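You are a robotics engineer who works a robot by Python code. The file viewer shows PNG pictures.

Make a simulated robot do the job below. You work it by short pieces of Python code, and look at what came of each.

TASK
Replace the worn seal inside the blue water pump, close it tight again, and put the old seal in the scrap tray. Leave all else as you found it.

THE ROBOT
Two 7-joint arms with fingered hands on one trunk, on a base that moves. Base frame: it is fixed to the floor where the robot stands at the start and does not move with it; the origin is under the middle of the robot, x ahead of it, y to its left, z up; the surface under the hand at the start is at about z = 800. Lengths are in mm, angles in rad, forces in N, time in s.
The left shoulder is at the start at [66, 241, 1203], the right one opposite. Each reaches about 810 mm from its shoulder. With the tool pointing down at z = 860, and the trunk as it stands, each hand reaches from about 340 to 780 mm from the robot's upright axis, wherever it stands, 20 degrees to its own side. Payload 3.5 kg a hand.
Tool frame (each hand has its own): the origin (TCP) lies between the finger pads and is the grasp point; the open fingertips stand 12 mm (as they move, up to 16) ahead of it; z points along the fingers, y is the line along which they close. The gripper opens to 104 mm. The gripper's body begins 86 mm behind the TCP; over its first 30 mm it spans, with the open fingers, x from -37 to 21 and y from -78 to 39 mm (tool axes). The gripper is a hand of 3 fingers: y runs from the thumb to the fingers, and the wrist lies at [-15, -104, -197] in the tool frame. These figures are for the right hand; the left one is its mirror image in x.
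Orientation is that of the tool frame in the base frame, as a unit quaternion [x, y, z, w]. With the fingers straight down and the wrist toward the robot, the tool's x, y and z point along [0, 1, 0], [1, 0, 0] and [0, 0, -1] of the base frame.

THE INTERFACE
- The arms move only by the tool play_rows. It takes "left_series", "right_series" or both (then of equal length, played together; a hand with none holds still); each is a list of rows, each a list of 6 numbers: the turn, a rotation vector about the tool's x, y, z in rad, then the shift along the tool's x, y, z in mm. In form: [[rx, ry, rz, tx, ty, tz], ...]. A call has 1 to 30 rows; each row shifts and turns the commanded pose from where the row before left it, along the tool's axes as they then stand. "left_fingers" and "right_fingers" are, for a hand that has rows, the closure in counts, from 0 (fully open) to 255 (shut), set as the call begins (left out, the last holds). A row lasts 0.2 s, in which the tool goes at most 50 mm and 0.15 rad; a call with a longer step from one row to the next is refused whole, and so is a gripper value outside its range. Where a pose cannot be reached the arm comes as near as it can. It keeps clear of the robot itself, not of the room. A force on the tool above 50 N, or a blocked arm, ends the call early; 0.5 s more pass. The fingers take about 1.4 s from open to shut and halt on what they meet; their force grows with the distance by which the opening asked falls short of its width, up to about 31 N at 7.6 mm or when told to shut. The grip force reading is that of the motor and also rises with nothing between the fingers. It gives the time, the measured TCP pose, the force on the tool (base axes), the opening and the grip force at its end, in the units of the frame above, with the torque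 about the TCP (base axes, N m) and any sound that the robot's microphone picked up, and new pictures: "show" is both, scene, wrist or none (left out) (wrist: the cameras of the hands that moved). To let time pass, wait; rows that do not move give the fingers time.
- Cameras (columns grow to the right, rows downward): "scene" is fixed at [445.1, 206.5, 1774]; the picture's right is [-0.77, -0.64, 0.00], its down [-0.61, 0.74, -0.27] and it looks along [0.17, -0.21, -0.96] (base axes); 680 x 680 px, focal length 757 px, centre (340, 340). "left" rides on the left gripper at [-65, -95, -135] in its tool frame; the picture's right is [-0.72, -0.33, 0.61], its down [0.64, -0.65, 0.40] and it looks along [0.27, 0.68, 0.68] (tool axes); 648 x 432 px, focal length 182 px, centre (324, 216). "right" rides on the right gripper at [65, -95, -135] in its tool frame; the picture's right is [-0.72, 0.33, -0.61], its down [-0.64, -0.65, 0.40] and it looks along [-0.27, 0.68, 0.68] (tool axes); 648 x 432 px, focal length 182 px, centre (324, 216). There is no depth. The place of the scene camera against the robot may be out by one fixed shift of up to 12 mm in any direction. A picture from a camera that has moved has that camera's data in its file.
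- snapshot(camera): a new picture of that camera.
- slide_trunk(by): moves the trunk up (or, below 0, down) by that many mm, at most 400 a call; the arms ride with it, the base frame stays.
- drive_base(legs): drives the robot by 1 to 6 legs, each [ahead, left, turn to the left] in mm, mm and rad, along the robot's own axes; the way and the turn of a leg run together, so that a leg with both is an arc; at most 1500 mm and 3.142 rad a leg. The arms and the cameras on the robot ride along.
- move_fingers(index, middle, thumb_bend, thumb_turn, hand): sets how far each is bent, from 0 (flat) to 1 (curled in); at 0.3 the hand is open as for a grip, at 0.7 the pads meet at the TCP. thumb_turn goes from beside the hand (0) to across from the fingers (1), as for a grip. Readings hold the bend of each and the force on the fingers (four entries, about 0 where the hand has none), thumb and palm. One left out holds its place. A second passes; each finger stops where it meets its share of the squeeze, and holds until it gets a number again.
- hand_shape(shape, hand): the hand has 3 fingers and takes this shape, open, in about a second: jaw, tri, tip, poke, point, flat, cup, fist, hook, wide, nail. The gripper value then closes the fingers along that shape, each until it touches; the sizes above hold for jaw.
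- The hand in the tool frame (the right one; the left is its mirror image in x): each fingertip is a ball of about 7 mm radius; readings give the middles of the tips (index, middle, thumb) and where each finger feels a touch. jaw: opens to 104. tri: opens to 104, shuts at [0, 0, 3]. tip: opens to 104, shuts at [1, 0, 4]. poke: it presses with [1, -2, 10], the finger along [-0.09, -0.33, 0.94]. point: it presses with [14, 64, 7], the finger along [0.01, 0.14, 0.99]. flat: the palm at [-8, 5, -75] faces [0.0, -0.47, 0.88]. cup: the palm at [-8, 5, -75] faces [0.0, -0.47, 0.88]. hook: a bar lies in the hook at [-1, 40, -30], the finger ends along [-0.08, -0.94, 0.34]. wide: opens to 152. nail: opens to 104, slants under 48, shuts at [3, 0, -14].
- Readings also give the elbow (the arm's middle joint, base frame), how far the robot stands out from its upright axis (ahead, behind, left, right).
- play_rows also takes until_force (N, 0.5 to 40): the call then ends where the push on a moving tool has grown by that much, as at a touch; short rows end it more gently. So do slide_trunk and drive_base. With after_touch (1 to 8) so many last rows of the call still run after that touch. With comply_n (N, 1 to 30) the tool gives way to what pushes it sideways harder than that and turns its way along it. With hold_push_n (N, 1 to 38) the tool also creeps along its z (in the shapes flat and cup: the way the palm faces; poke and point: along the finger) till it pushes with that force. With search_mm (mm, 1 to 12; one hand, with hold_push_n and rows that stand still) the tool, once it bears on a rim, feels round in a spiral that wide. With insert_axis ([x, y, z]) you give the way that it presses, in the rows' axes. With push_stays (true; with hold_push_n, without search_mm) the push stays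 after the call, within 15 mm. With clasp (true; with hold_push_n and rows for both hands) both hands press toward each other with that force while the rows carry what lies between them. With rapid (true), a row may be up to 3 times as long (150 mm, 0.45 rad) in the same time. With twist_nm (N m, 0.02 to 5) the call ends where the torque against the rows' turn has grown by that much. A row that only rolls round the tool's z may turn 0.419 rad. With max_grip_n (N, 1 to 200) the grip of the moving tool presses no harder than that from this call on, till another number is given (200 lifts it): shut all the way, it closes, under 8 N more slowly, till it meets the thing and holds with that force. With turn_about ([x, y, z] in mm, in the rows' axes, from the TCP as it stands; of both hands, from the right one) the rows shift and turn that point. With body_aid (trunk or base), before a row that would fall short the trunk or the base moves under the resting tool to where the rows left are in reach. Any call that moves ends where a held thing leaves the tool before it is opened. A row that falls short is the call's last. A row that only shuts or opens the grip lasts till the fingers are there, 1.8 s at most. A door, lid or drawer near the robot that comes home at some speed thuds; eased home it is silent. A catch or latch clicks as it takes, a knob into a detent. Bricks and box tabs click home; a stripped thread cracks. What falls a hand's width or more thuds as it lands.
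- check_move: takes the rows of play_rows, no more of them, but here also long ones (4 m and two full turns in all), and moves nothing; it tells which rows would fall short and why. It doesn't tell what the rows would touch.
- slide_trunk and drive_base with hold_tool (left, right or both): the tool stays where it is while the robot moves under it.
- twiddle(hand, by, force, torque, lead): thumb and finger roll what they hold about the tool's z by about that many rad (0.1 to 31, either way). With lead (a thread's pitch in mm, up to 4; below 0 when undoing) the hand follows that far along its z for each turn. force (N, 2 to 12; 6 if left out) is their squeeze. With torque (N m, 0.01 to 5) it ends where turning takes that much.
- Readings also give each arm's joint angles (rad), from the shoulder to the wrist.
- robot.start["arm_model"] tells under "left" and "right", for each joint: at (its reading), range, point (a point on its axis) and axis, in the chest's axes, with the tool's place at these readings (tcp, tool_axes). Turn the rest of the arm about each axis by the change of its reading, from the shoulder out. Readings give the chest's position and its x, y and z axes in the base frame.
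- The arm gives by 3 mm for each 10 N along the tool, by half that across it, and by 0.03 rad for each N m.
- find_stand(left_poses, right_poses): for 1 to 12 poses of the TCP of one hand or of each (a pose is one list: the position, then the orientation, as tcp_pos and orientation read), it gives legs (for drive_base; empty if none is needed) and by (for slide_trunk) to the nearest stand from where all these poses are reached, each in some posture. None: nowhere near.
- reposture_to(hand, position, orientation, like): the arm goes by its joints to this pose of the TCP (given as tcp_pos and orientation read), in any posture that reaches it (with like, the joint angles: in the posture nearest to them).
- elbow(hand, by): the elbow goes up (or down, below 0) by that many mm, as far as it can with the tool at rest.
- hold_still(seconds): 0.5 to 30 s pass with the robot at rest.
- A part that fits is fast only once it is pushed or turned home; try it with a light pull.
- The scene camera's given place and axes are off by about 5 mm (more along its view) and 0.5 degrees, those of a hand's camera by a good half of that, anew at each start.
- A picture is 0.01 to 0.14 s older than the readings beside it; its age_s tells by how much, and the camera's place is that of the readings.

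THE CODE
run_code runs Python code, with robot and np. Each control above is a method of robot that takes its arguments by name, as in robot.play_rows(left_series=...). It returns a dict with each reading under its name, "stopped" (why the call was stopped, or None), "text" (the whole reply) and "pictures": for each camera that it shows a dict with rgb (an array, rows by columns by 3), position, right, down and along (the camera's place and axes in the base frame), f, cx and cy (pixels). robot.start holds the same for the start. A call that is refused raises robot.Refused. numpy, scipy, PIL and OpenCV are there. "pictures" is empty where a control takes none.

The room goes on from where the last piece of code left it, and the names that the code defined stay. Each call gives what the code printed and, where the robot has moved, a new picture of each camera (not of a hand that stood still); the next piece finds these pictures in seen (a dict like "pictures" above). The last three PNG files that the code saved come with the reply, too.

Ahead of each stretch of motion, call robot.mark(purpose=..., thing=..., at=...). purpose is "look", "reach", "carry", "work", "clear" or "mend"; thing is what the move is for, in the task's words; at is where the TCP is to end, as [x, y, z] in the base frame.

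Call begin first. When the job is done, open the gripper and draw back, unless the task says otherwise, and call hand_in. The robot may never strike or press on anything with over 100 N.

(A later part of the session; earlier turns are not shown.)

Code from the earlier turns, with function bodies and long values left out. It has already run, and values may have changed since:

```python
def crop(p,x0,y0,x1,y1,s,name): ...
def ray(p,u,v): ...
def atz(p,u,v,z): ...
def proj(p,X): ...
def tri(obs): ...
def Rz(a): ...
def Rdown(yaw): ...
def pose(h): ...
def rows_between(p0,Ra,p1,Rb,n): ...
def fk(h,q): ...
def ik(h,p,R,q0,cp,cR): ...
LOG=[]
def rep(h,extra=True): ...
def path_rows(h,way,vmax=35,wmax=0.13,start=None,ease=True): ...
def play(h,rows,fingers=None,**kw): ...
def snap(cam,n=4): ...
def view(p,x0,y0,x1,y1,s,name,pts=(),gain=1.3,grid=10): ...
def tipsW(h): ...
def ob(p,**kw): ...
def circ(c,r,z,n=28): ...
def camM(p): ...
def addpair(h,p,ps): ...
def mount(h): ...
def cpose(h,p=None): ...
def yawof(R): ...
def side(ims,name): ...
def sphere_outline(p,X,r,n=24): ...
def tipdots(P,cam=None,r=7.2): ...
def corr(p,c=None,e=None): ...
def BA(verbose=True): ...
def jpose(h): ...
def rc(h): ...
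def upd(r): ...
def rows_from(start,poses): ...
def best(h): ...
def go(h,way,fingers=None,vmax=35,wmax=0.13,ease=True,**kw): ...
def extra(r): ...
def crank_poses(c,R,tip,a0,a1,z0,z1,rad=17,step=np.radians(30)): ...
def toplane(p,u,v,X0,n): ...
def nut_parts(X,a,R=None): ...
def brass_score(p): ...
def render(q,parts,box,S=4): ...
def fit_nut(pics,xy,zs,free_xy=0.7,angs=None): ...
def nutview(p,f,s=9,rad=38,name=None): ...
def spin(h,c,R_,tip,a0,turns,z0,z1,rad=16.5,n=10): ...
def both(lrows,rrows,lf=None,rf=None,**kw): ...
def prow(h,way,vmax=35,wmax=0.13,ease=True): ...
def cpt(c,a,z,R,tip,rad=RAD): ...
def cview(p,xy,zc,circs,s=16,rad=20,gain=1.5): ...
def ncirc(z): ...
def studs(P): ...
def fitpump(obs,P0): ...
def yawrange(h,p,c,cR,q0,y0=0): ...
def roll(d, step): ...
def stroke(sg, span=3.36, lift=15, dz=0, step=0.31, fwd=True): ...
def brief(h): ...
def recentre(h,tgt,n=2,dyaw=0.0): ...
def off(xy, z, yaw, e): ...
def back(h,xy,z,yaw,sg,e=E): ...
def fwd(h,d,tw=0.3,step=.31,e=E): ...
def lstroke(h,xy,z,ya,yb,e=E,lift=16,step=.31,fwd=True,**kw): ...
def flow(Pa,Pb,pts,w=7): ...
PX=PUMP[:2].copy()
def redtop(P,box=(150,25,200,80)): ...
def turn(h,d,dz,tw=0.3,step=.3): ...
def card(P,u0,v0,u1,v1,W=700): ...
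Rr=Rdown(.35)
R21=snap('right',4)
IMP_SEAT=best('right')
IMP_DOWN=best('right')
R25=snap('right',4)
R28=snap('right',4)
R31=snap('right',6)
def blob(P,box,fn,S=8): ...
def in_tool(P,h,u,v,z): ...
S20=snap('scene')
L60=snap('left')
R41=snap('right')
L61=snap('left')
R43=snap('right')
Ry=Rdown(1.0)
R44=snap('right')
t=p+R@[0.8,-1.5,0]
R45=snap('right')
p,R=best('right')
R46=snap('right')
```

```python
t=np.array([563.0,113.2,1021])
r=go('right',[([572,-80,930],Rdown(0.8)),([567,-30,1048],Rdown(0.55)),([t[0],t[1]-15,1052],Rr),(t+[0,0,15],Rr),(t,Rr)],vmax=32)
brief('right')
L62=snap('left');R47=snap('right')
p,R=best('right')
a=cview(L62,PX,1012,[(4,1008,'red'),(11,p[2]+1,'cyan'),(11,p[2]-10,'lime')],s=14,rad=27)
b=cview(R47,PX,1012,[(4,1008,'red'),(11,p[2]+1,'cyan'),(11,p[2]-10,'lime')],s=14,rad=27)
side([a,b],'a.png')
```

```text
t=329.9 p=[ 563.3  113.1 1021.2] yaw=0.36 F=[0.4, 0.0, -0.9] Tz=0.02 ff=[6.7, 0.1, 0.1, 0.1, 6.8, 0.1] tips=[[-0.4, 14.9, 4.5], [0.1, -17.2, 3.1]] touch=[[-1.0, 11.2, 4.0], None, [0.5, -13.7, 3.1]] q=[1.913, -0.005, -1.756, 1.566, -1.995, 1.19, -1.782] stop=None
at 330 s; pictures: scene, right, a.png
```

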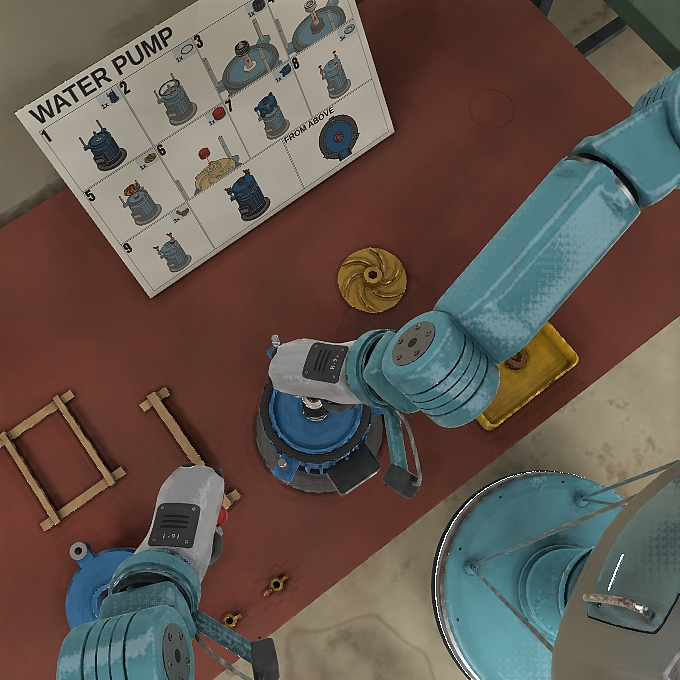

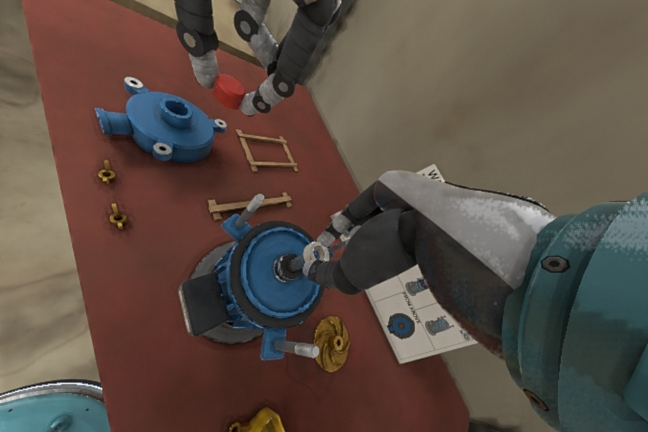

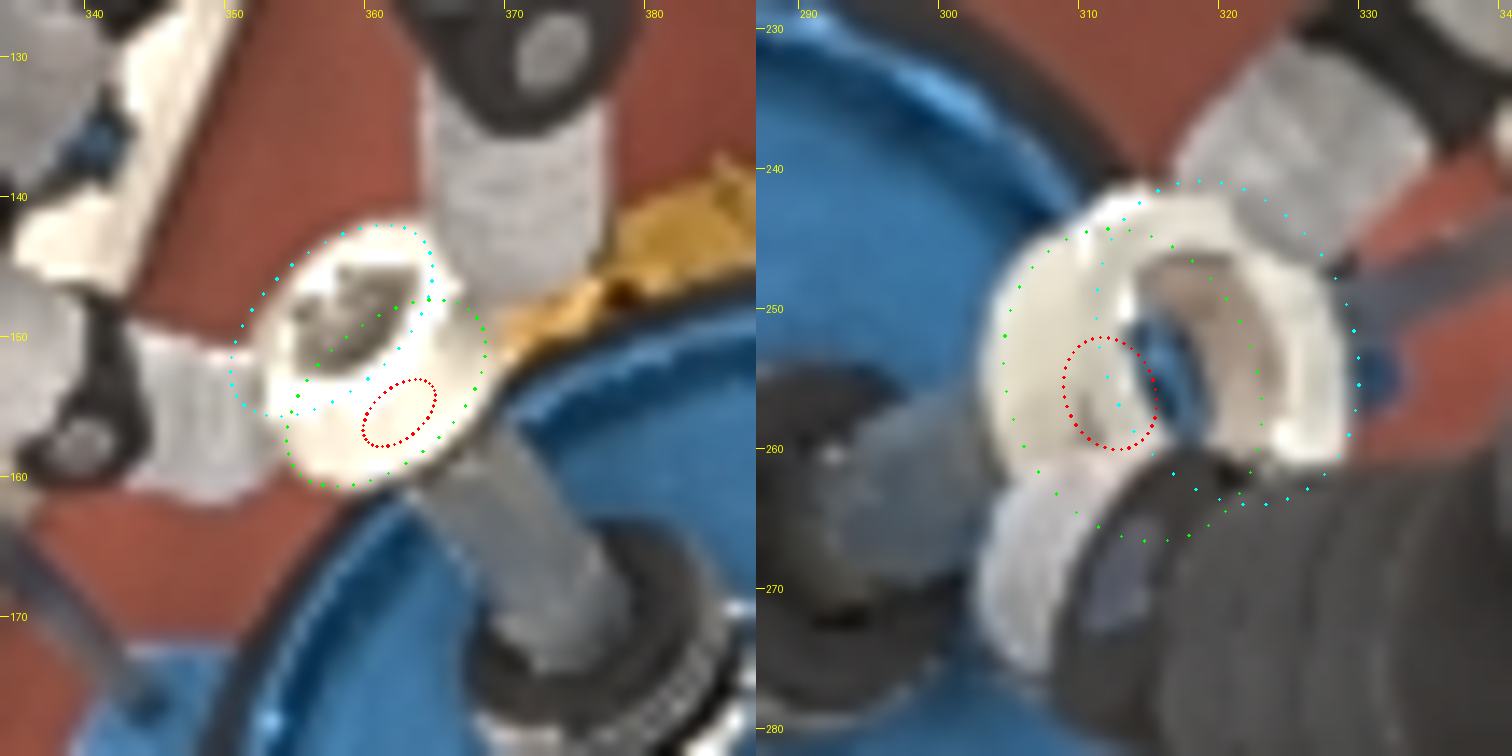

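```python
q=corr(L62,e=np.zeros(6)); q2=corr(R47,e=np.zeros(6))
stub=atz(q,362.9,153.1,1008); print('stub L',stub)
for zt in (1020,1021,1022,1023): print(zt,'L sp',atz(q,359.3,148.7,zt)-stub)
a=cview(R47,PX,985,[(6,1000.3,'red'),(12,968,'cyan'),(6,968,'cyan'),(15.5,953,'lime')],s=14,rad=30)
b=cview(R28,PX,985,[(6,1000.3,'red'),(12,968,'cyan'),(6,968,'cyan'),(15.5,953,'lime')],s=14,rad=30)
side([a,b],'a.png')
```

```text
stub L [ 561.9  109.  1008. ]
1020 L sp [-1.2  2.7 12. ]
1021 L sp [-1.9  3.8 13. ]
1022 L sp [-2.6  5.  14. ]
1023 L sp [-3.3  6.2 15. ]
at 330 s; pictures: a.png
```

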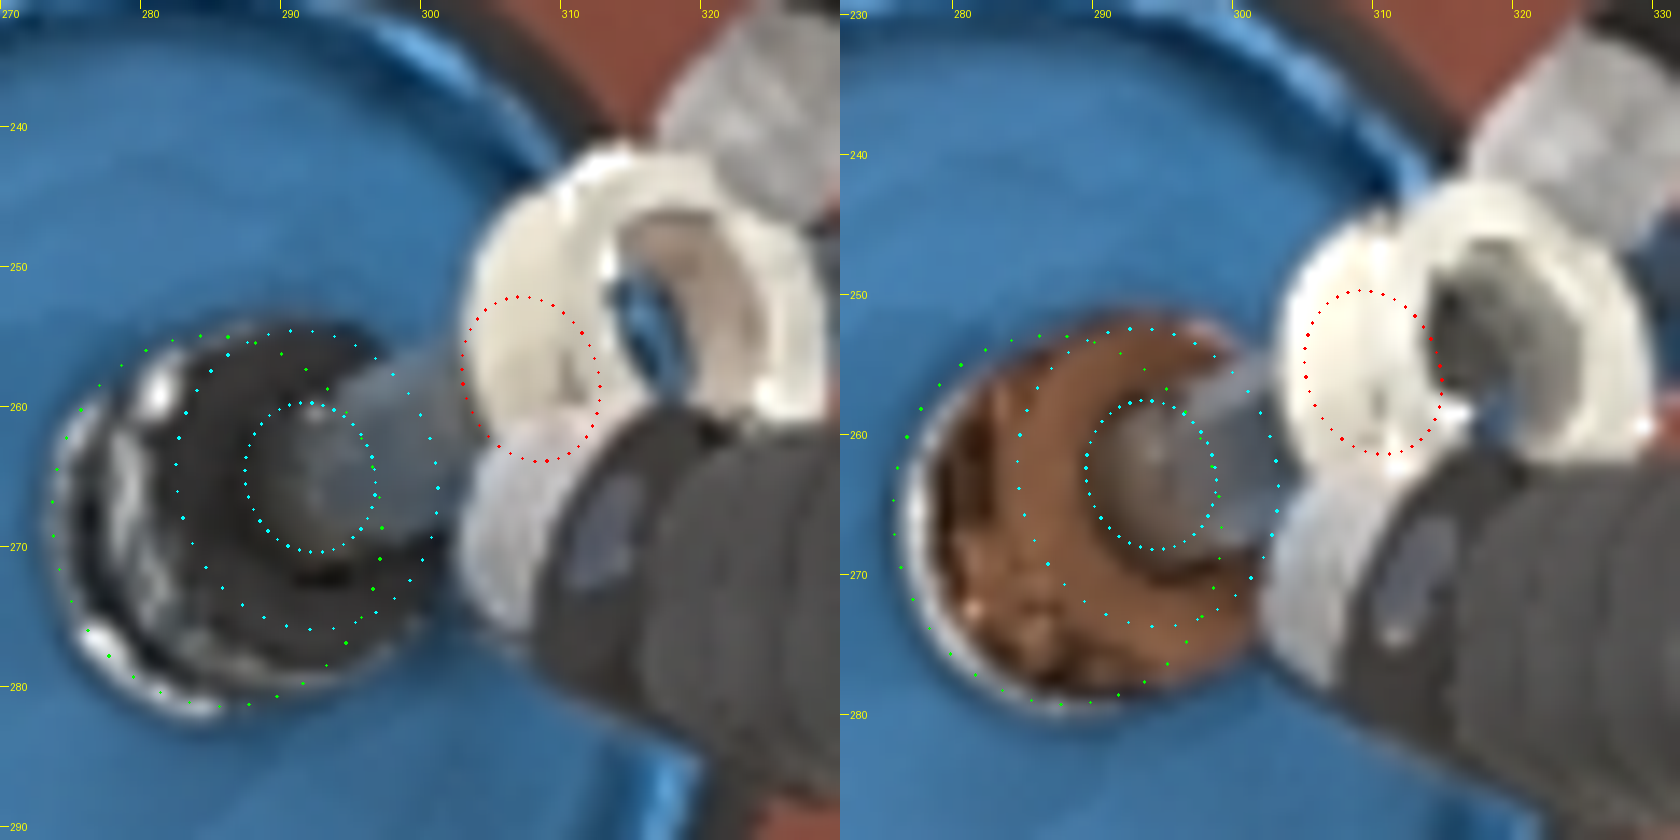

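```python
import cv2
def shift(Pa,Pb,box):
    x0,y0,x1,y1=box
    A=cv2.cvtColor(Pa['rgb'],cv2.COLOR_RGB2GRAY).astype(np.float32);B=cv2.cvtColor(Pb['rgb'],cv2.COLOR_RGB2GRAY).astype(np.float32)
    W=np.eye(2,3,dtype=np.float32);W[:,2]=[x0,y0]
    cc,W=cv2.findTransformECC(A[y0:y1,x0:x1],B,W,cv2.MOTION_TRANSLATION,(3,100,1e-6),None,1)
    return np.round(W[:,2]-[x0,y0],2).tolist(),round(cc,3)
print(shift(L61,L62,(350,166,415,225)),shift(L60,L62,(350,166,415,225)))
side([view(P,345,135,390,185,11,None,gain=0.95) for P in (L60,L61,L62)],'a.png')
```

```text
([0.13, 0.41], 0.862) ([-0.01, 0.16], 0.908)
at 330 s; pictures: a.png
```

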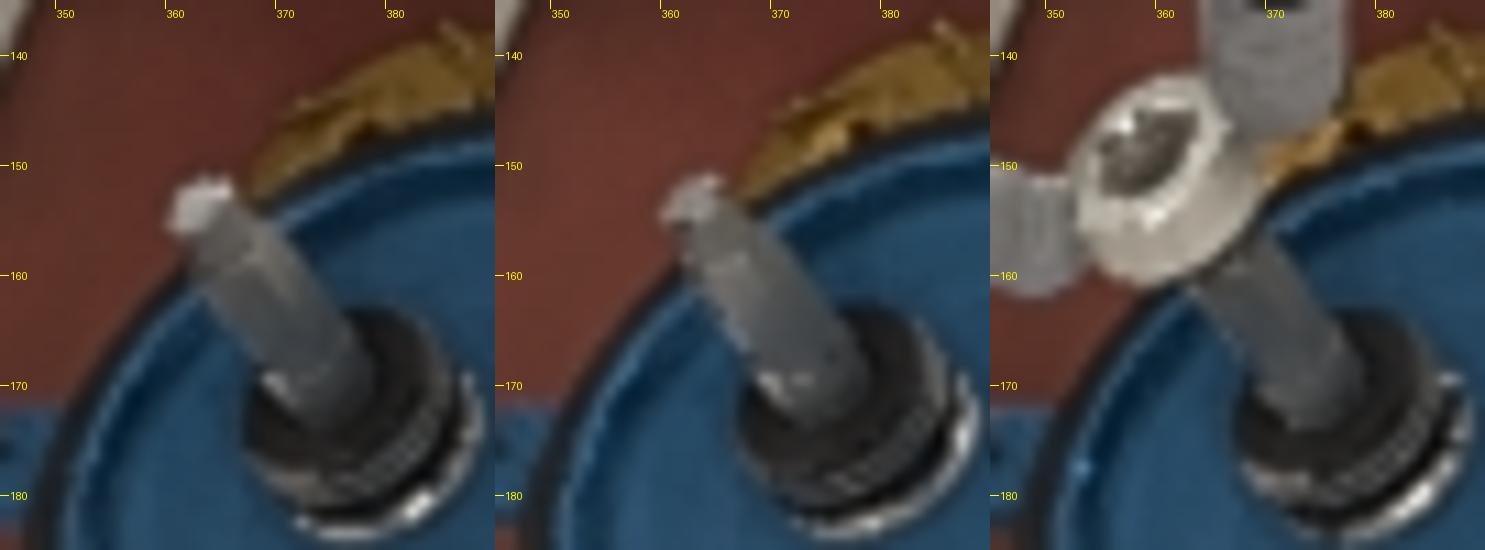

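```python
p,R=best('right')
rows=rows_from((p,R),[(p+[0.1,0,-5*i],Rr) for i in range(1,9)])
r=play('right',rows,until_force=2.5)
brief('right')
L63=snap('left');R48=snap('right')
side([view(L63,345,135,390,185,14,None,gain=1.0),view(R48,295,228,345,278,14,None,gain=1.1)],'a.png')
```

```text
t=332.0 p=[563.3 113.4 981. ] yaw=0.35 F=[0.5, -0.4, 0.0] Tz=-0.01 ff=[6.7, 0.0, 0.0, 0.1, 6.6, 0.1] tips=[[-0.4, 14.9, 4.5], [0.1, -17.2, 3.1]] touch=[[-1.0, 10.6, 4.3], None, [0.7, -13.4, 2.9]] q=[1.847, -0.019, -1.815, 1.564, -2.079, 1.155, -1.719] stop=None
at 332 s; pictures: scene, right, a.png
```

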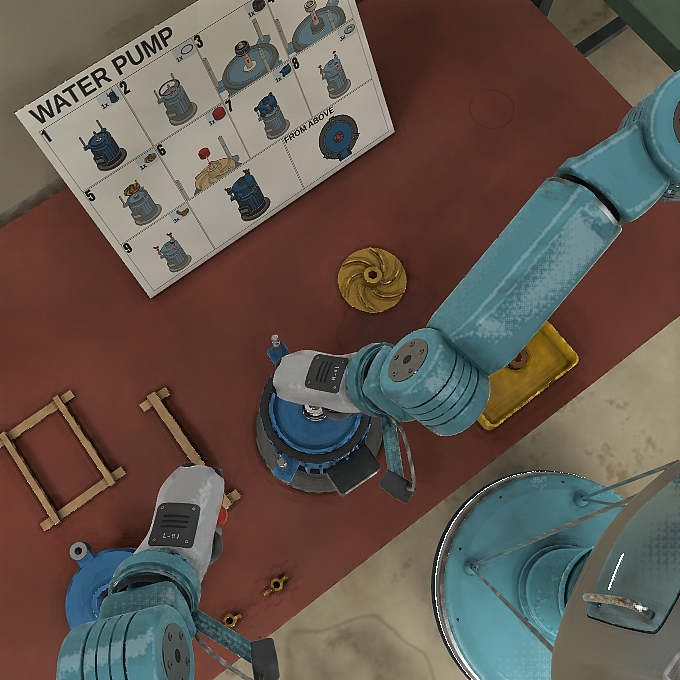

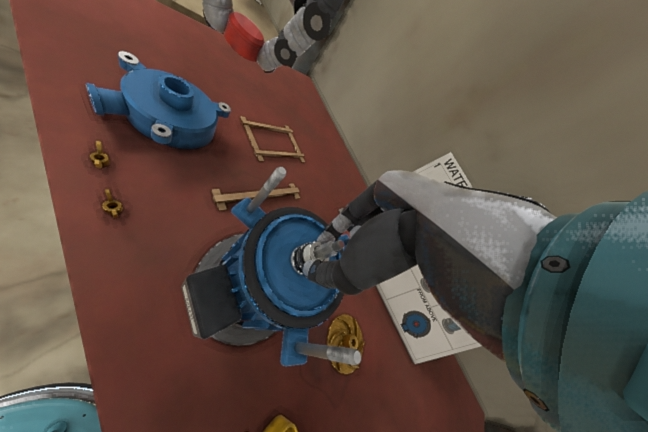

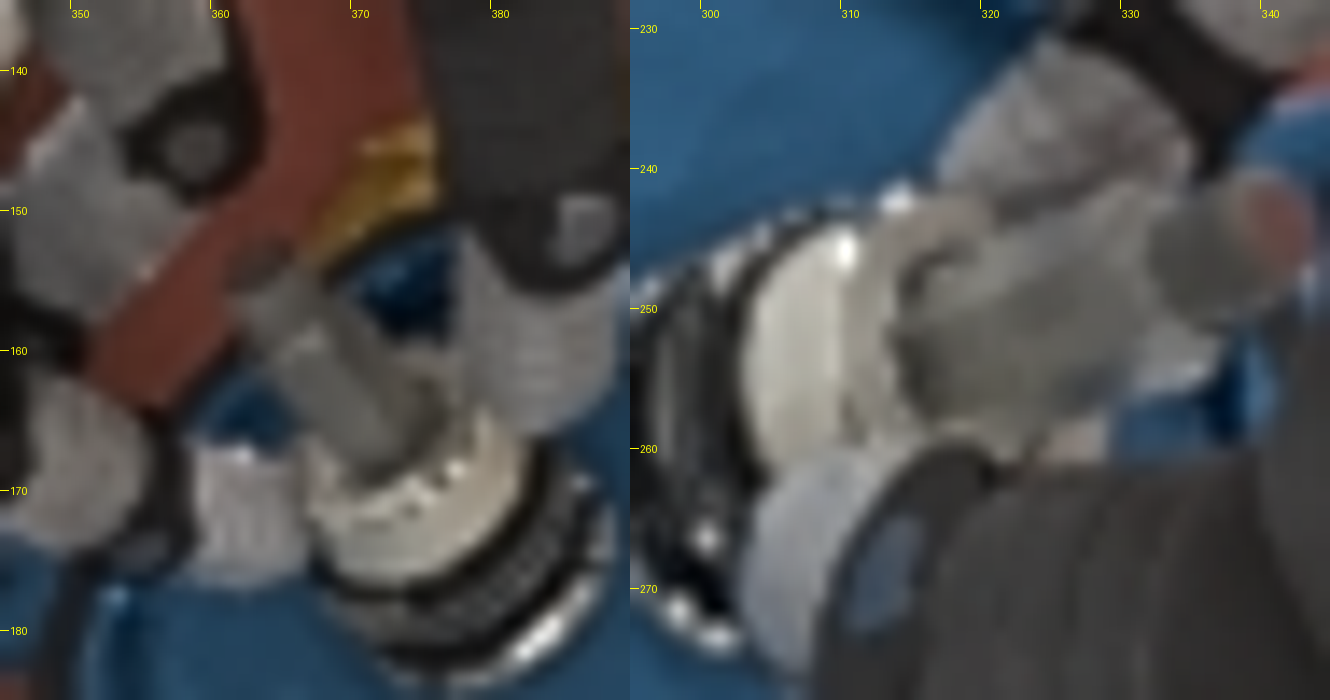

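```python
S23=snap('scene'); print('impeller shift px',shift(S20,S23,(338,248,398,312)))
robot.mark(purpose='clear',thing='spacer',at=[562,113,1050])
r=play('right',[[0,0,0,0,0,0.6],[0,0,0,0,0,-1]],fingers=160)
ti,Ri=IMP_DOWN
robot.mark(purpose='reach',thing='impeller',at=ti.tolist())
r=go('right',[([563,113,1035],Rr),([565,90,1052],Rr),([590,-10,1045],Rr),([ti[0]-5,-80,950],Ri),(ti+[0,0,60],Ri),(ti+[0,0,18],Ri)],fingers=160,vmax=42)
brief('right')
R49=snap('right');L64=snap('left')
p,R=best('right')
a=view(L64,345,135,400,195,12,None,gain=1.1)
b=cview(R49,ti[:2],824,[(11,824.5,'red'),(6,824.5,'red')],s=14,rad=26)
side([a,b],'a.png')
```

```text
impeller shift px ([0.0, -0.0], 1.0)
t=336.4 p=[636.9 -88.9 839.3] yaw=0.35 F=[-0.3, 0.0, 0.1] Tz=-0.02 ff=[0.0, 0.0, 0.0, 0.0, 0.0, 0.0] tips=[[0.0, 27.1, 5.6], [0.3, -28.0, 4.1]] touch=None q=[1.564, 0.475, -1.937, 1.562, -2.353, 0.775, -1.963] stop=None
at 336 s; pictures: scene, right, a.png
```

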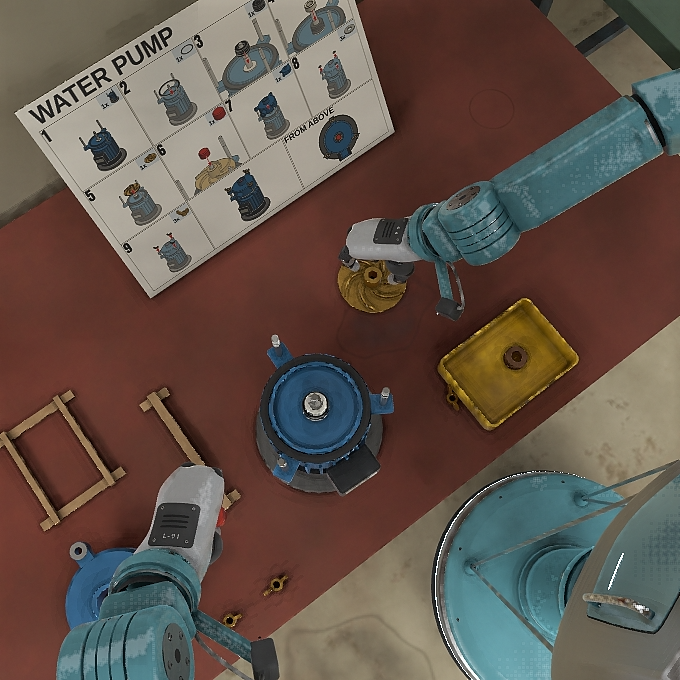

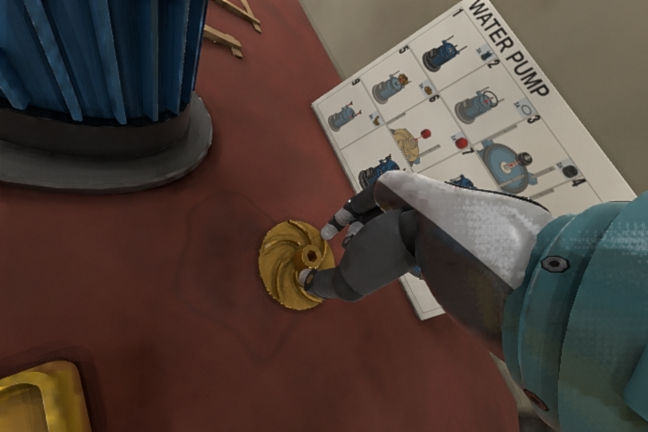

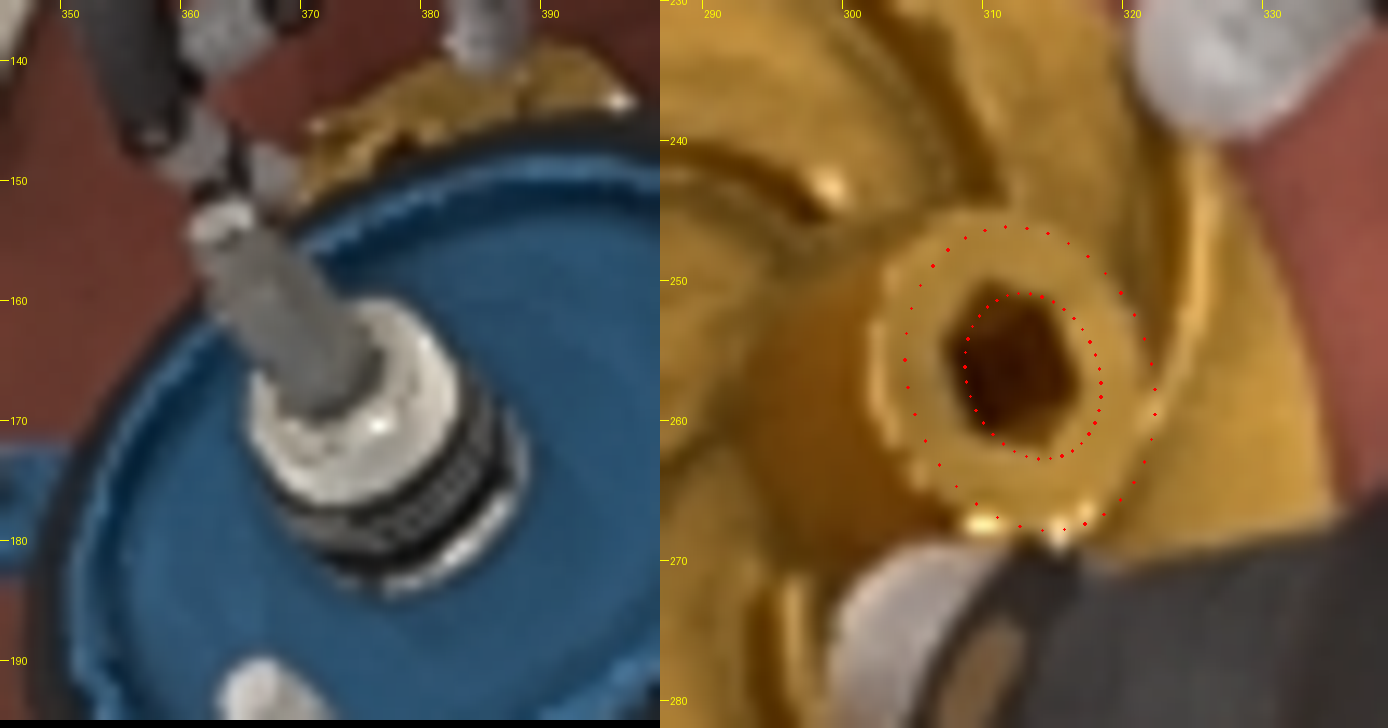

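```python
p,R=best('right')
ref=in_tool(R25,'right',320.4,251.7,822.4-824.5); now=in_tool(R49,'right',312.0,256.0,p[2]-824.5); print(ref,now)
d=now-ref; d[2]=0; t=p+R@d; t[2]=822.4; print(t)
r=go('right',[(t+[0,0,8],Ri),(t,Ri)],vmax=6,until_force=3)
brief('right')
R50=snap('right')
side([view(P,295,228,348,280,14,None,gain=1.2) for P in (R50,R25)],'a.png')
```

```text
[ 1.2 -1.4 -2.1] [-0.5  0.1 14.8]
[638.9 -90.  822.4]
t=337.9 p=[639.  -90.3 824. ] yaw=0.36 F=[-1.0, 0.3, -0.1] Tz=0.0 ff=[0.0, 0.0, 0.0, 0.1, 0.1, 0.0] tips=[[0.0, 27.1, 5.6], [0.3, -28.0, 4.1]] touch=None q=[1.532, 0.463, -1.943, 1.52, -2.37, 0.74, -1.972] stop=None
at 338 s; pictures: scene, right, a.png
```

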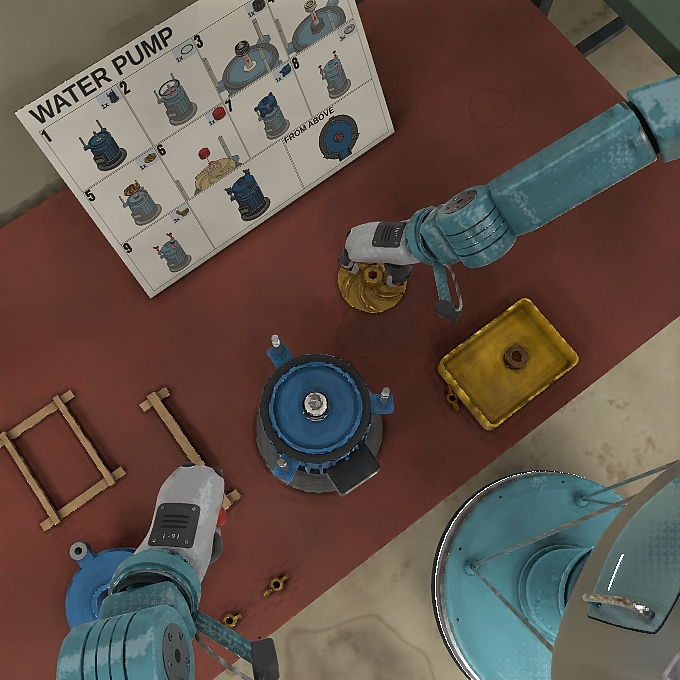

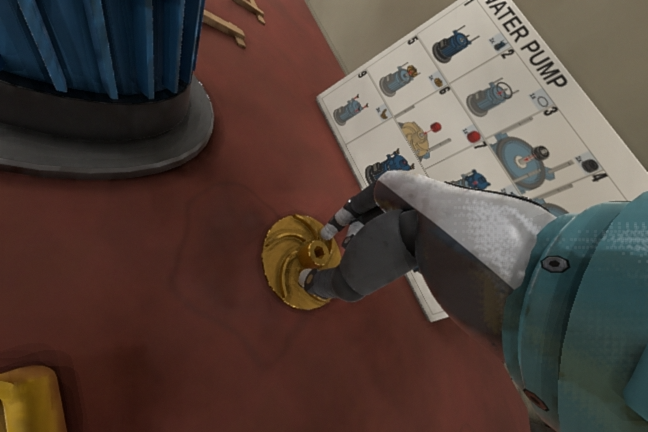

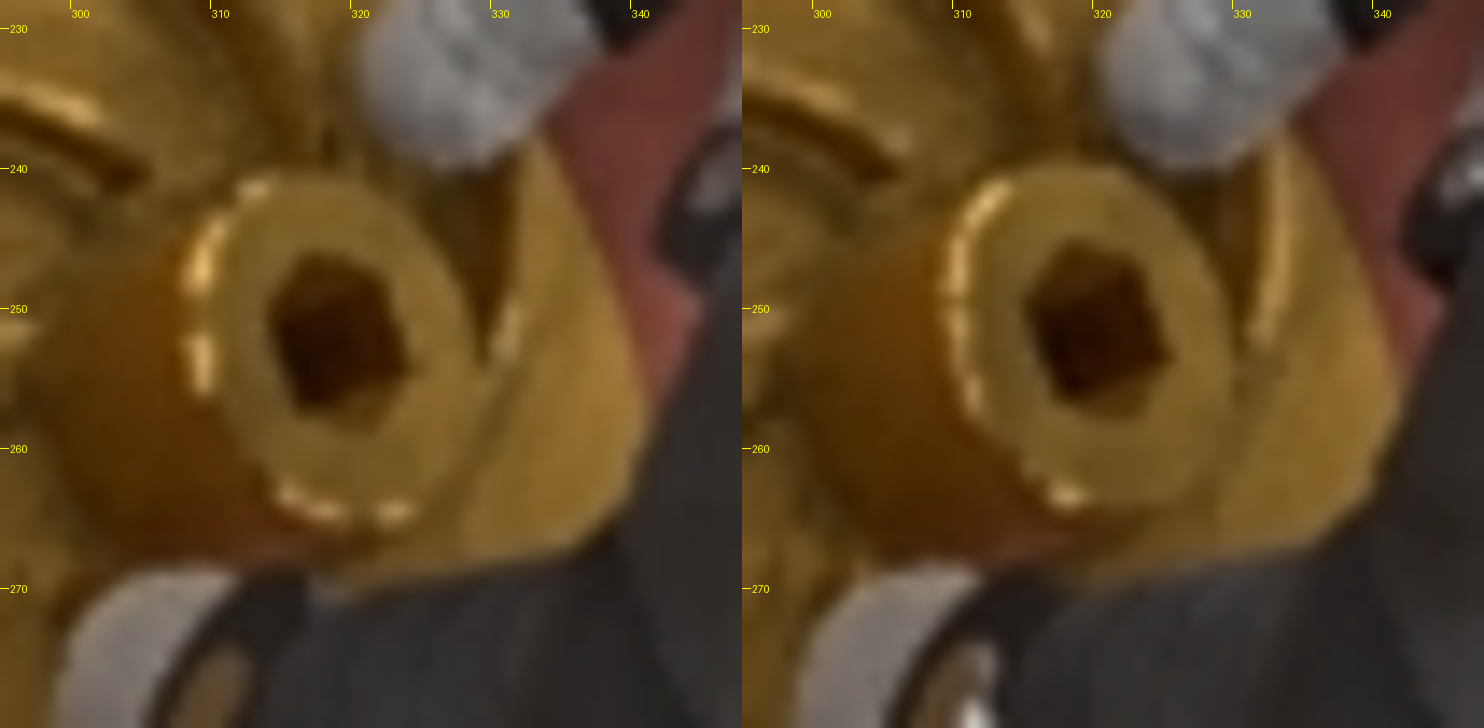

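```python
r=play('right',[[0.0,0,0,0.3,0,1.5],[0]*6],fingers=185)
r=play('right',[[0]*6],fingers=255,max_grip_n=9)
brief('right')
R51=snap('right')
ts,Rs0=IMP_SEAT
robot.mark(purpose='carry',thing='impeller',at=ts.tolist())
p,R=best('right')
r=go('right',[(p+[0,0,25],Ri)],vmax=12)
brief('right')
R52=snap('right')
side([view(P,295,228,348,280,9,None,gain=1.2) for P in (R51,R52,R21)],'a.png')
```

```text
t=340.1 p=[638.5 -90.5 822.1] yaw=0.36 F=[-0.5, -0.2, -0.1] Tz=-0.02 ff=[7.7, 0.1, 0.0, 0.0, 7.8, 0.0] tips=[[0.0, 15.6, 3.7], [0.0, -17.5, 3.8]] touch=[[0.1, 11.8, 4.2], None, [0.2, -12.4, 3.8]] q=[1.529, 0.463, -1.944, 1.517, -2.375, 0.738, -1.97] stop=None
t=341.6 p=[638.9 -90.1 847.3] yaw=0.36 F=[0.2, 0.0, 0.2] Tz=0.02 ff=[0.0, 0.0, 0.1, 0.0, 0.1, 0.0] tips=[[1.1, 9.9, 4.7], [-0.2, -10.7, 2.8]] touch=None q=[1.576, 0.487, -1.93, 1.573, -2.342, 0.77, -1.981] stop=stopped in row 4 (right hand): the held thing left the tool; the commanded pose is now the measured one
    ['stopped in row 4 (right hand): the held thing left the tool; the commanded pose is now the measured one']
at 342 s; pictures: scene, right, a.png
```

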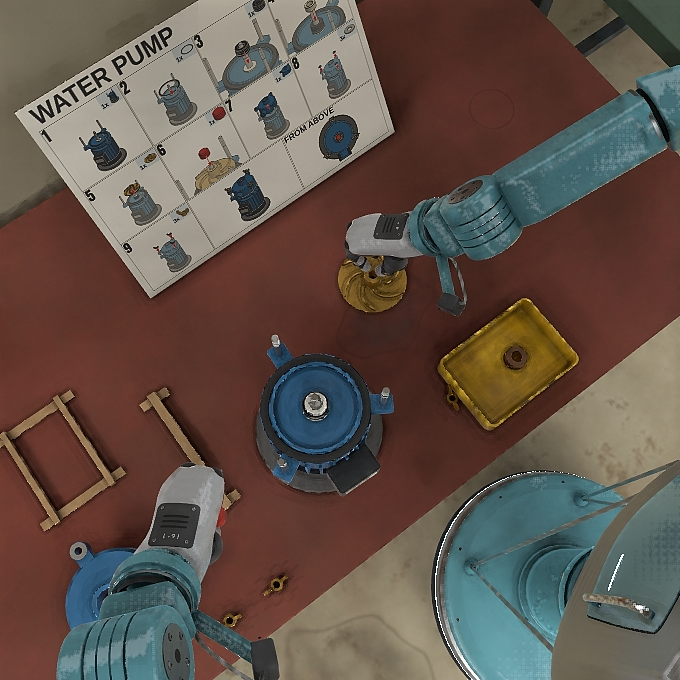

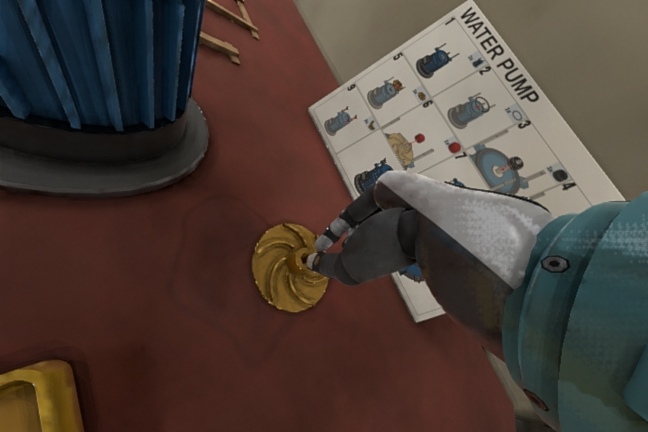

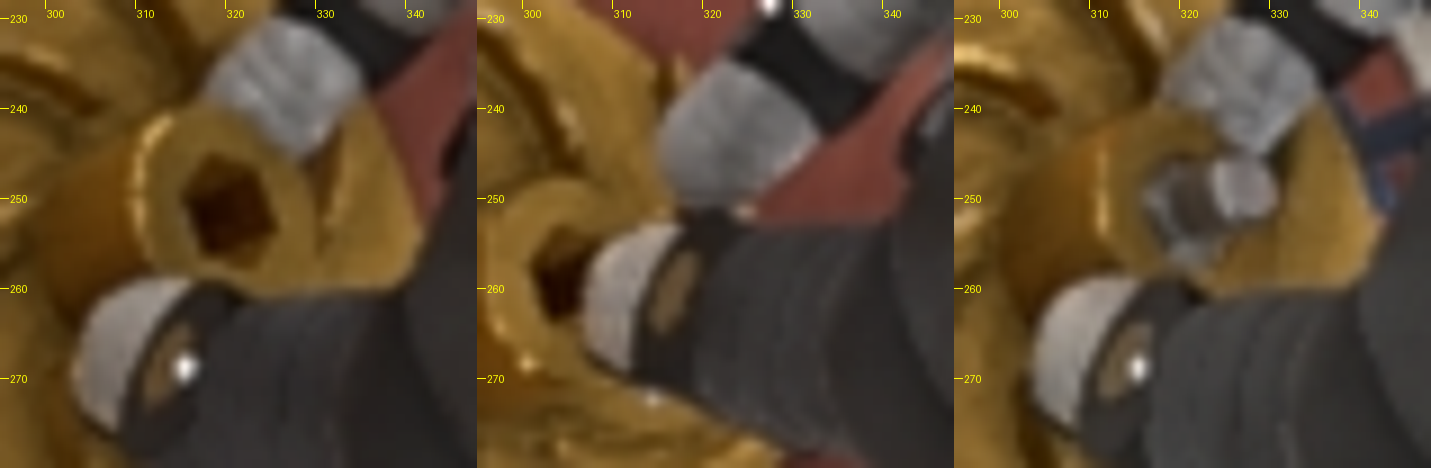

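```python
S24=snap('scene')
side([view(corr(P),330,240,415,320,9,None,gain=1.4) for P in (S24,S23)],'a.png')
for l in LOG:
    if 'right_tcp_pos' in l and l.get('right_touch') and 255<l['time_s']<345:
        print(l['time_s'],l['right_tcp_pos'],l['right_ft_force'],l['right_finger forces'],l['right_fingertips'][0],l['right_fingertips'][2],l['right_touch'],l['right_finger_force'])
```

```text
255.3 [561.7, 112.0, 1019.1] [1.7, 0.3, -3.1] [8.7, 0.1, 0.0, 0.1, 7.1, 0.0] [-0.5, 16.7, 3.5] [-0.8, -17.1, 2.3] [[0.1, 12.1, 4.3], None, [0.9, -11.7, 3.2]] 9.4
258.5 [637.1, -89.9, 850.4] [0.1, 0.6, -2.6] [7.6, 0.1, 0.0, 0.0, 7.6, 0.0] [0.8, 16.0, 4.1] [0.8, -17.9, 2.8] [[0.4, 12.7, 3.5], None, [0.7, -11.7, 3.1]] 9.0
259.4 [638.8, -91.0, 826.8] [0.3, -0.2, -3.1] [7.6, 0.0, 0.1, 0.0, 7.5, 0.0] [0.8, 16.0, 4.1] [0.8, -17.9, 2.8] [[-0.5, 11.9, 3.2], None, [0.9, -12.4, 2.7]] 9.1
260.7 [638.3, -90.0, 822.1] [-0.4, 0.2, -0.9] [8.2, 0.0, 0.0, 0.0, 8.4, 0.1] [0.8, 16.0, 4.1] [0.8, -17.9, 2.8] [[0.1, 11.5, 3.8], None, [1.1, -11.4, 2.6]] 9.0
266.2 [562.6, 113.9, 978.8] [1.0, -0.7, 2.2] [0.1, 1.9, 0.0, 0.1, 0.0, 0.0] [-0.4, 26.3, 4.3] [0.4, -26.9, 2.7] [None, [-3.6, 1.1, -27.0], None] 0.0
267.3 [562.4, 112.3, 978.5] [2.5, -1.6, 1.7] [2.2, 2.7, 0.1, 0.0, 2.1, 0.0] [0.2, 16.9, 4.8] [-0.3, -18.2, 4.2] [[-0.4, 11.8, 5.1], [-2.1, 2.0, -28.7], [0.3, -12.1, 4.0]] 6.9
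269.6 [560.8, 113.6, 1016.9] [-0.5, -0.6, 0.3] [2.8, 0.1, 0.0, 0.1, 2.8, 0.0] [-0.1, 14.6, 4.3] [-0.4, -20.6, 2.6] [[0.4, 10.6, 4.5], None, [-0.6, -12.3, 3.3]] 3.6
272.9 [571.9, -176.2, 821.0] [0.2, -0.1, -1.3] [2.7, 0.0, 0.0, 0.0, 2.8, 0.0] [-0.1, 14.6, 4.3] [-0.1, -19.3, 3.2] [[-0.3, 9.3, 4.1], None, [0.2, -12.4, 3.5]] 3.4
274.4 [571.3, -174.4, 811.2] [-0.4, -0.3, 0.8] [3.9, 0.1, 0.1, 0.1, 3.3, 0.0] [-0.1, 14.6, 4.3] [-1.1, -18.5, 2.7] [[0.4, 10.8, 5.8], None, [0.1, -12.6, 2.5]] 3.5
283.7 [562.0, 115.5, 965.8] [0.1, 0.1, -0.4] [6.2, 4.3, 0.1, 0.0, 10.6, 0.1] [6.2, 14.8, 4.0] [-0.4, -18.3, 2.7] [[2.8, 10.6, 4.4], [-8.2, 11.8, 4.1], [0.4, -13.8, 2.7]] 11.4
285.5 [561.5, 114.3, 977.6] [-0.2, -0.3, -0.1] [8.1, 5.8, 0.1, 0.0, 15.1, 0.0] [7.0, 14.8, 3.9] [-0.4, -18.3, 2.7] [[4.0, 10.6, 4.0], [-7.4, 13.0, 4.8], [-0.7, -14.8, 2.5]] 15.6
289.9 [420.0, -120.5, 832.3] [0.0, 0.1, -0.1] [6.7, 4.8, 0.1, 0.1, 10.2, 0.0] [5.7, 14.6, 4.1] [-0.4, -18.3, 2.7] [[4.0, 10.3, 3.7], [-7.5, 11.8, 4.0], [-0.3, -14.2, 2.4]] 10.2
291.8 [420.9, -118.6, 816.8] [-0.2, -0.2, 1.2] [6.6, 5.3, 0.0, 0.0, 10.1, 0.1] [6.3, 14.1, 4.0] [1.5, -20.2, 3.1] [[4.5, 11.3, 4.2], [-8.0, 12.1, 4.5], [0.8, -14.3, 3.2]] 9.9
293.6 [421.5, -120.3, 816.8] [-0.3, 0.9, 1.4] [0.0, 0.5, 0.0, 0.0, 0.0, 0.0] [5.8, 25.8, 3.8] [0.1, -28.2, 2.6] [None, [-12.6, 52.5, -18.3], None] 0.1
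299.1 [631.0, -351.9, 813.7] [0.0, 0.3, 0.0] [3.1, 4.2, 0.0, 0.0, 7.1, 0.1] [5.3, 16.3, 2.8] [0.8, -18.5, 2.6] [[2.4, 12.1, 2.9], [-10.0, 13.1, 4.2], [-1.4, -12.9, 2.8]] 8.5
302.9 [561.8, 114.3, 1024.5] [1.0, -0.2, 0.1] [3.2, 4.4, 0.0, 0.0, 7.0, 0.1] [5.3, 16.3, 2.8] [0.8, -18.5, 2.6] [[3.5, 12.4, 4.5], [-9.3, 11.9, 3.5], [-1.9, -12.9, 2.9]] 8.9
304.6 [561.5, 117.0, 1011.6] [0.3, -0.3, 1.4] [3.4, 6.3, 0.0, 0.0, 9.8, 0.0] [4.6, 15.2, 3.2] [0.0, -17.3, 2.4] [[2.7, 11.6, 2.9], [-10.3, 12.9, 3.0], [-1.9, -13.4, 3.4]] 9.9
306.0 [561.1, 114.9, 1010.1] [-0.9, 2.8, -1.5] [5.3, 5.2, 0.0, 0.0, 10.2, 0.1] [5.5, 15.0, 4.0] [0.0, -17.3, 2.4] [[3.1, 12.4, 4.2], [-10.3, 11.8, 3.5], [-1.6, -12.6, 2.9]] 11.5
308.7 [560.8, 117.6, 966.3] [-1.5, 2.5, 1.3] [4.5, 6.0, 0.1, 0.0, 11.8, 0.0] [5.6, 15.8, 2.1] [1.3, -18.3, 3.5] [[3.0, 11.0, 3.1], [-8.4, 12.6, 3.5], [-1.3, -13.2, 3.4]] 11.7
309.4 [560.7, 117.6, 965.8] [-1.8, 3.0, 5.2] [4.5, 7.2, 0.0, 0.1, 12.5, 0.0] [5.6, 15.8, 2.1] [1.3, -18.3, 3.5] [[2.9, 11.1, 3.4], [-9.1, 12.4, 5.2], [-1.0, -13.9, 2.6]] 12.2
317.0 [570.8, -172.7, 812.8] [0.0, 0.7, -0.2] [3.5, 2.2, 0.1, 0.0, 5.4, 0.0] [5.8, 11.8, 4.4] [0.0, -17.3, 1.6] [[3.1, 7.7, 3.5], [-7.8, 12.0, 4.7], [-2.0, -11.8, 3.7]] 7.5
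324.0 [573.9, -90.7, 813.0] [0.8, 0.0, 0.6] [0.5, 0.1, 0.0, 0.0, 0.0, 0.1] [1.3, 23.3, 3.8] [0.2, -23.5, 3.1] [[4.3, 25.1, 13.1], None, None] 0.0
325.3 [573.9, -90.8, 812.9] [-0.4, -0.6, -0.6] [7.0, 0.0, 0.0, 0.0, 6.9, 0.0] [-0.4, 14.9, 4.5] [-0.3, -18.2, 2.8] [[-0.7, 11.4, 3.5], None, [1.1, -13.0, 2.8]] 6.8
326.5 [573.9, -91.3, 838.2] [0.5, -0.7, 0.3] [6.9, 0.0, 0.1, 0.0, 6.9, 0.1] [-0.4, 14.9, 4.5] [0.1, -17.2, 3.1] [[-1.2, 11.1, 4.7], None, [1.4, -12.6, 3.5]] 7.0
329.9 [563.3, 112.9, 1021.0] [0.4, 0.0, -0.9] [6.7, 0.1, 0.1, 0.1, 6.8, 0.1] [-0.4, 14.9, 4.5] [0.1, -17.2, 3.1] [[-1.0, 11.2, 4.0], None, [0.5, -13.7, 3.1]] 7.0
332.0 [563.6, 113.3, 981.2] [0.5, -0.4, 0.0] [6.7, 0.0, 0.0, 0.1, 6.6, 0.1] [-0.4, 14.9, 4.5] [0.1, -17.2, 3.1] [[-1.0, 10.6, 4.3], None, [0.7, -13.4, 2.9]] 6.7
333.6 [563.6, 113.3, 981.5] [0.3, 0.2, 0.6] [0.1, 0.5, 0.0, 0.0, 0.1, 0.0] [-0.2, 25.8, 4.5] [0.3, -28.0, 4.1] [None, [-3.7, 0.8, -26.3], None] 0.1
340.1 [638.3, -90.1, 822.0] [-0.5, -0.2, -0.1] [7.7, 0.1, 0.0, 0.0, 7.8, 0.0] [0.0, 15.6, 3.7] [0.0, -17.5, 3.8] [[0.1, 11.8, 4.2], None, [0.2, -12.4, 3.8]] 8.7
at 342 s; pictures: a.png
```

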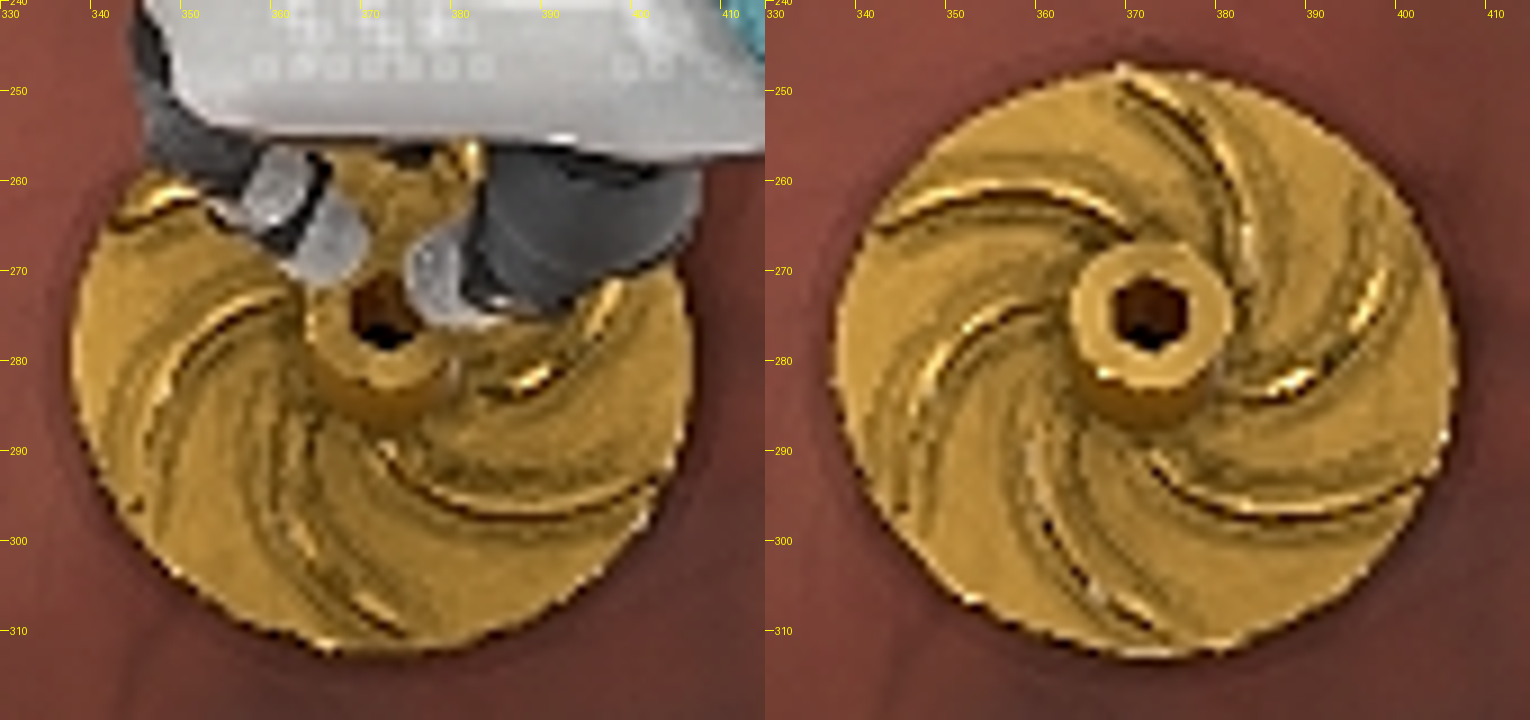

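```python
print(shift(S23,S24,(338,278,408,314)))
side([view(P,255,208,345,315,8,None,gain=1.3) for P in (R50,R49)],'a.png')
for l in LOG:
    if 'right_tcp_pos' in l and 248<l['time_s']<256:
        print(l['time_s'],l['right_tcp_pos'],l['right_ft_force'],l['right_finger forces'],l['right_fingertips'][0],l['right_fingertips'][2],l.get('right_touch'),l['right_finger_force'],l['stopped'])
view(corr(R43),232,225,305,290,12,'b.png',gain=1.4)
view(corr(R41),265,128,345,210,11,'b.png',gain=1.4)
```

```text
([0.19, -0.22], 0.855)
248.4 [536.3, -170.8, 1049.8] [-0.4, 0.3, 0.3] [0.0, 0.0, 0.0, 0.1, 0.0, 0.0] [0.1, 28.7, 4.4] [0.2, -28.8, 2.7] None 0.0 None
250.5 [564.3, 113.2, 1020.7] [0.6, -0.5, 0.0] [0.1, 0.0, 0.1, 0.1, 0.1, 0.0] [0.2, 26.2, 4.3] [0.3, -27.8, 2.7] None 0.0 None
251.7 [561.3, 112.8, 998.5] [-0.2, 0.8, 0.6] [0.0, 0.0, 0.1, 0.0, 0.1, 0.0] [0.2, 26.2, 4.3] [0.3, -27.8, 2.7] None 0.2 None
253.8 [561.7, 112.7, 998.3] [0.3, 0.5, 0.3] [8.3, 0.0, 0.1, 0.0, 7.5, 0.1] [-0.2, 15.9, 4.7] [-0.8, -17.1, 2.3] [[0.8, 11.6, 4.6], None, [1.1, -12.7, 3.0]] 8.9 None
255.3 [561.7, 112.0, 1019.1] [1.7, 0.3, -3.1] [8.7, 0.1, 0.0, 0.1, 7.1, 0.0] [-0.5, 16.7, 3.5] [-0.8, -17.1, 2.3] [[0.1, 12.1, 4.3], None, [0.9, -11.7, 3.2]] 9.4 None
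at 342 s; pictures: a.png, b.png
```

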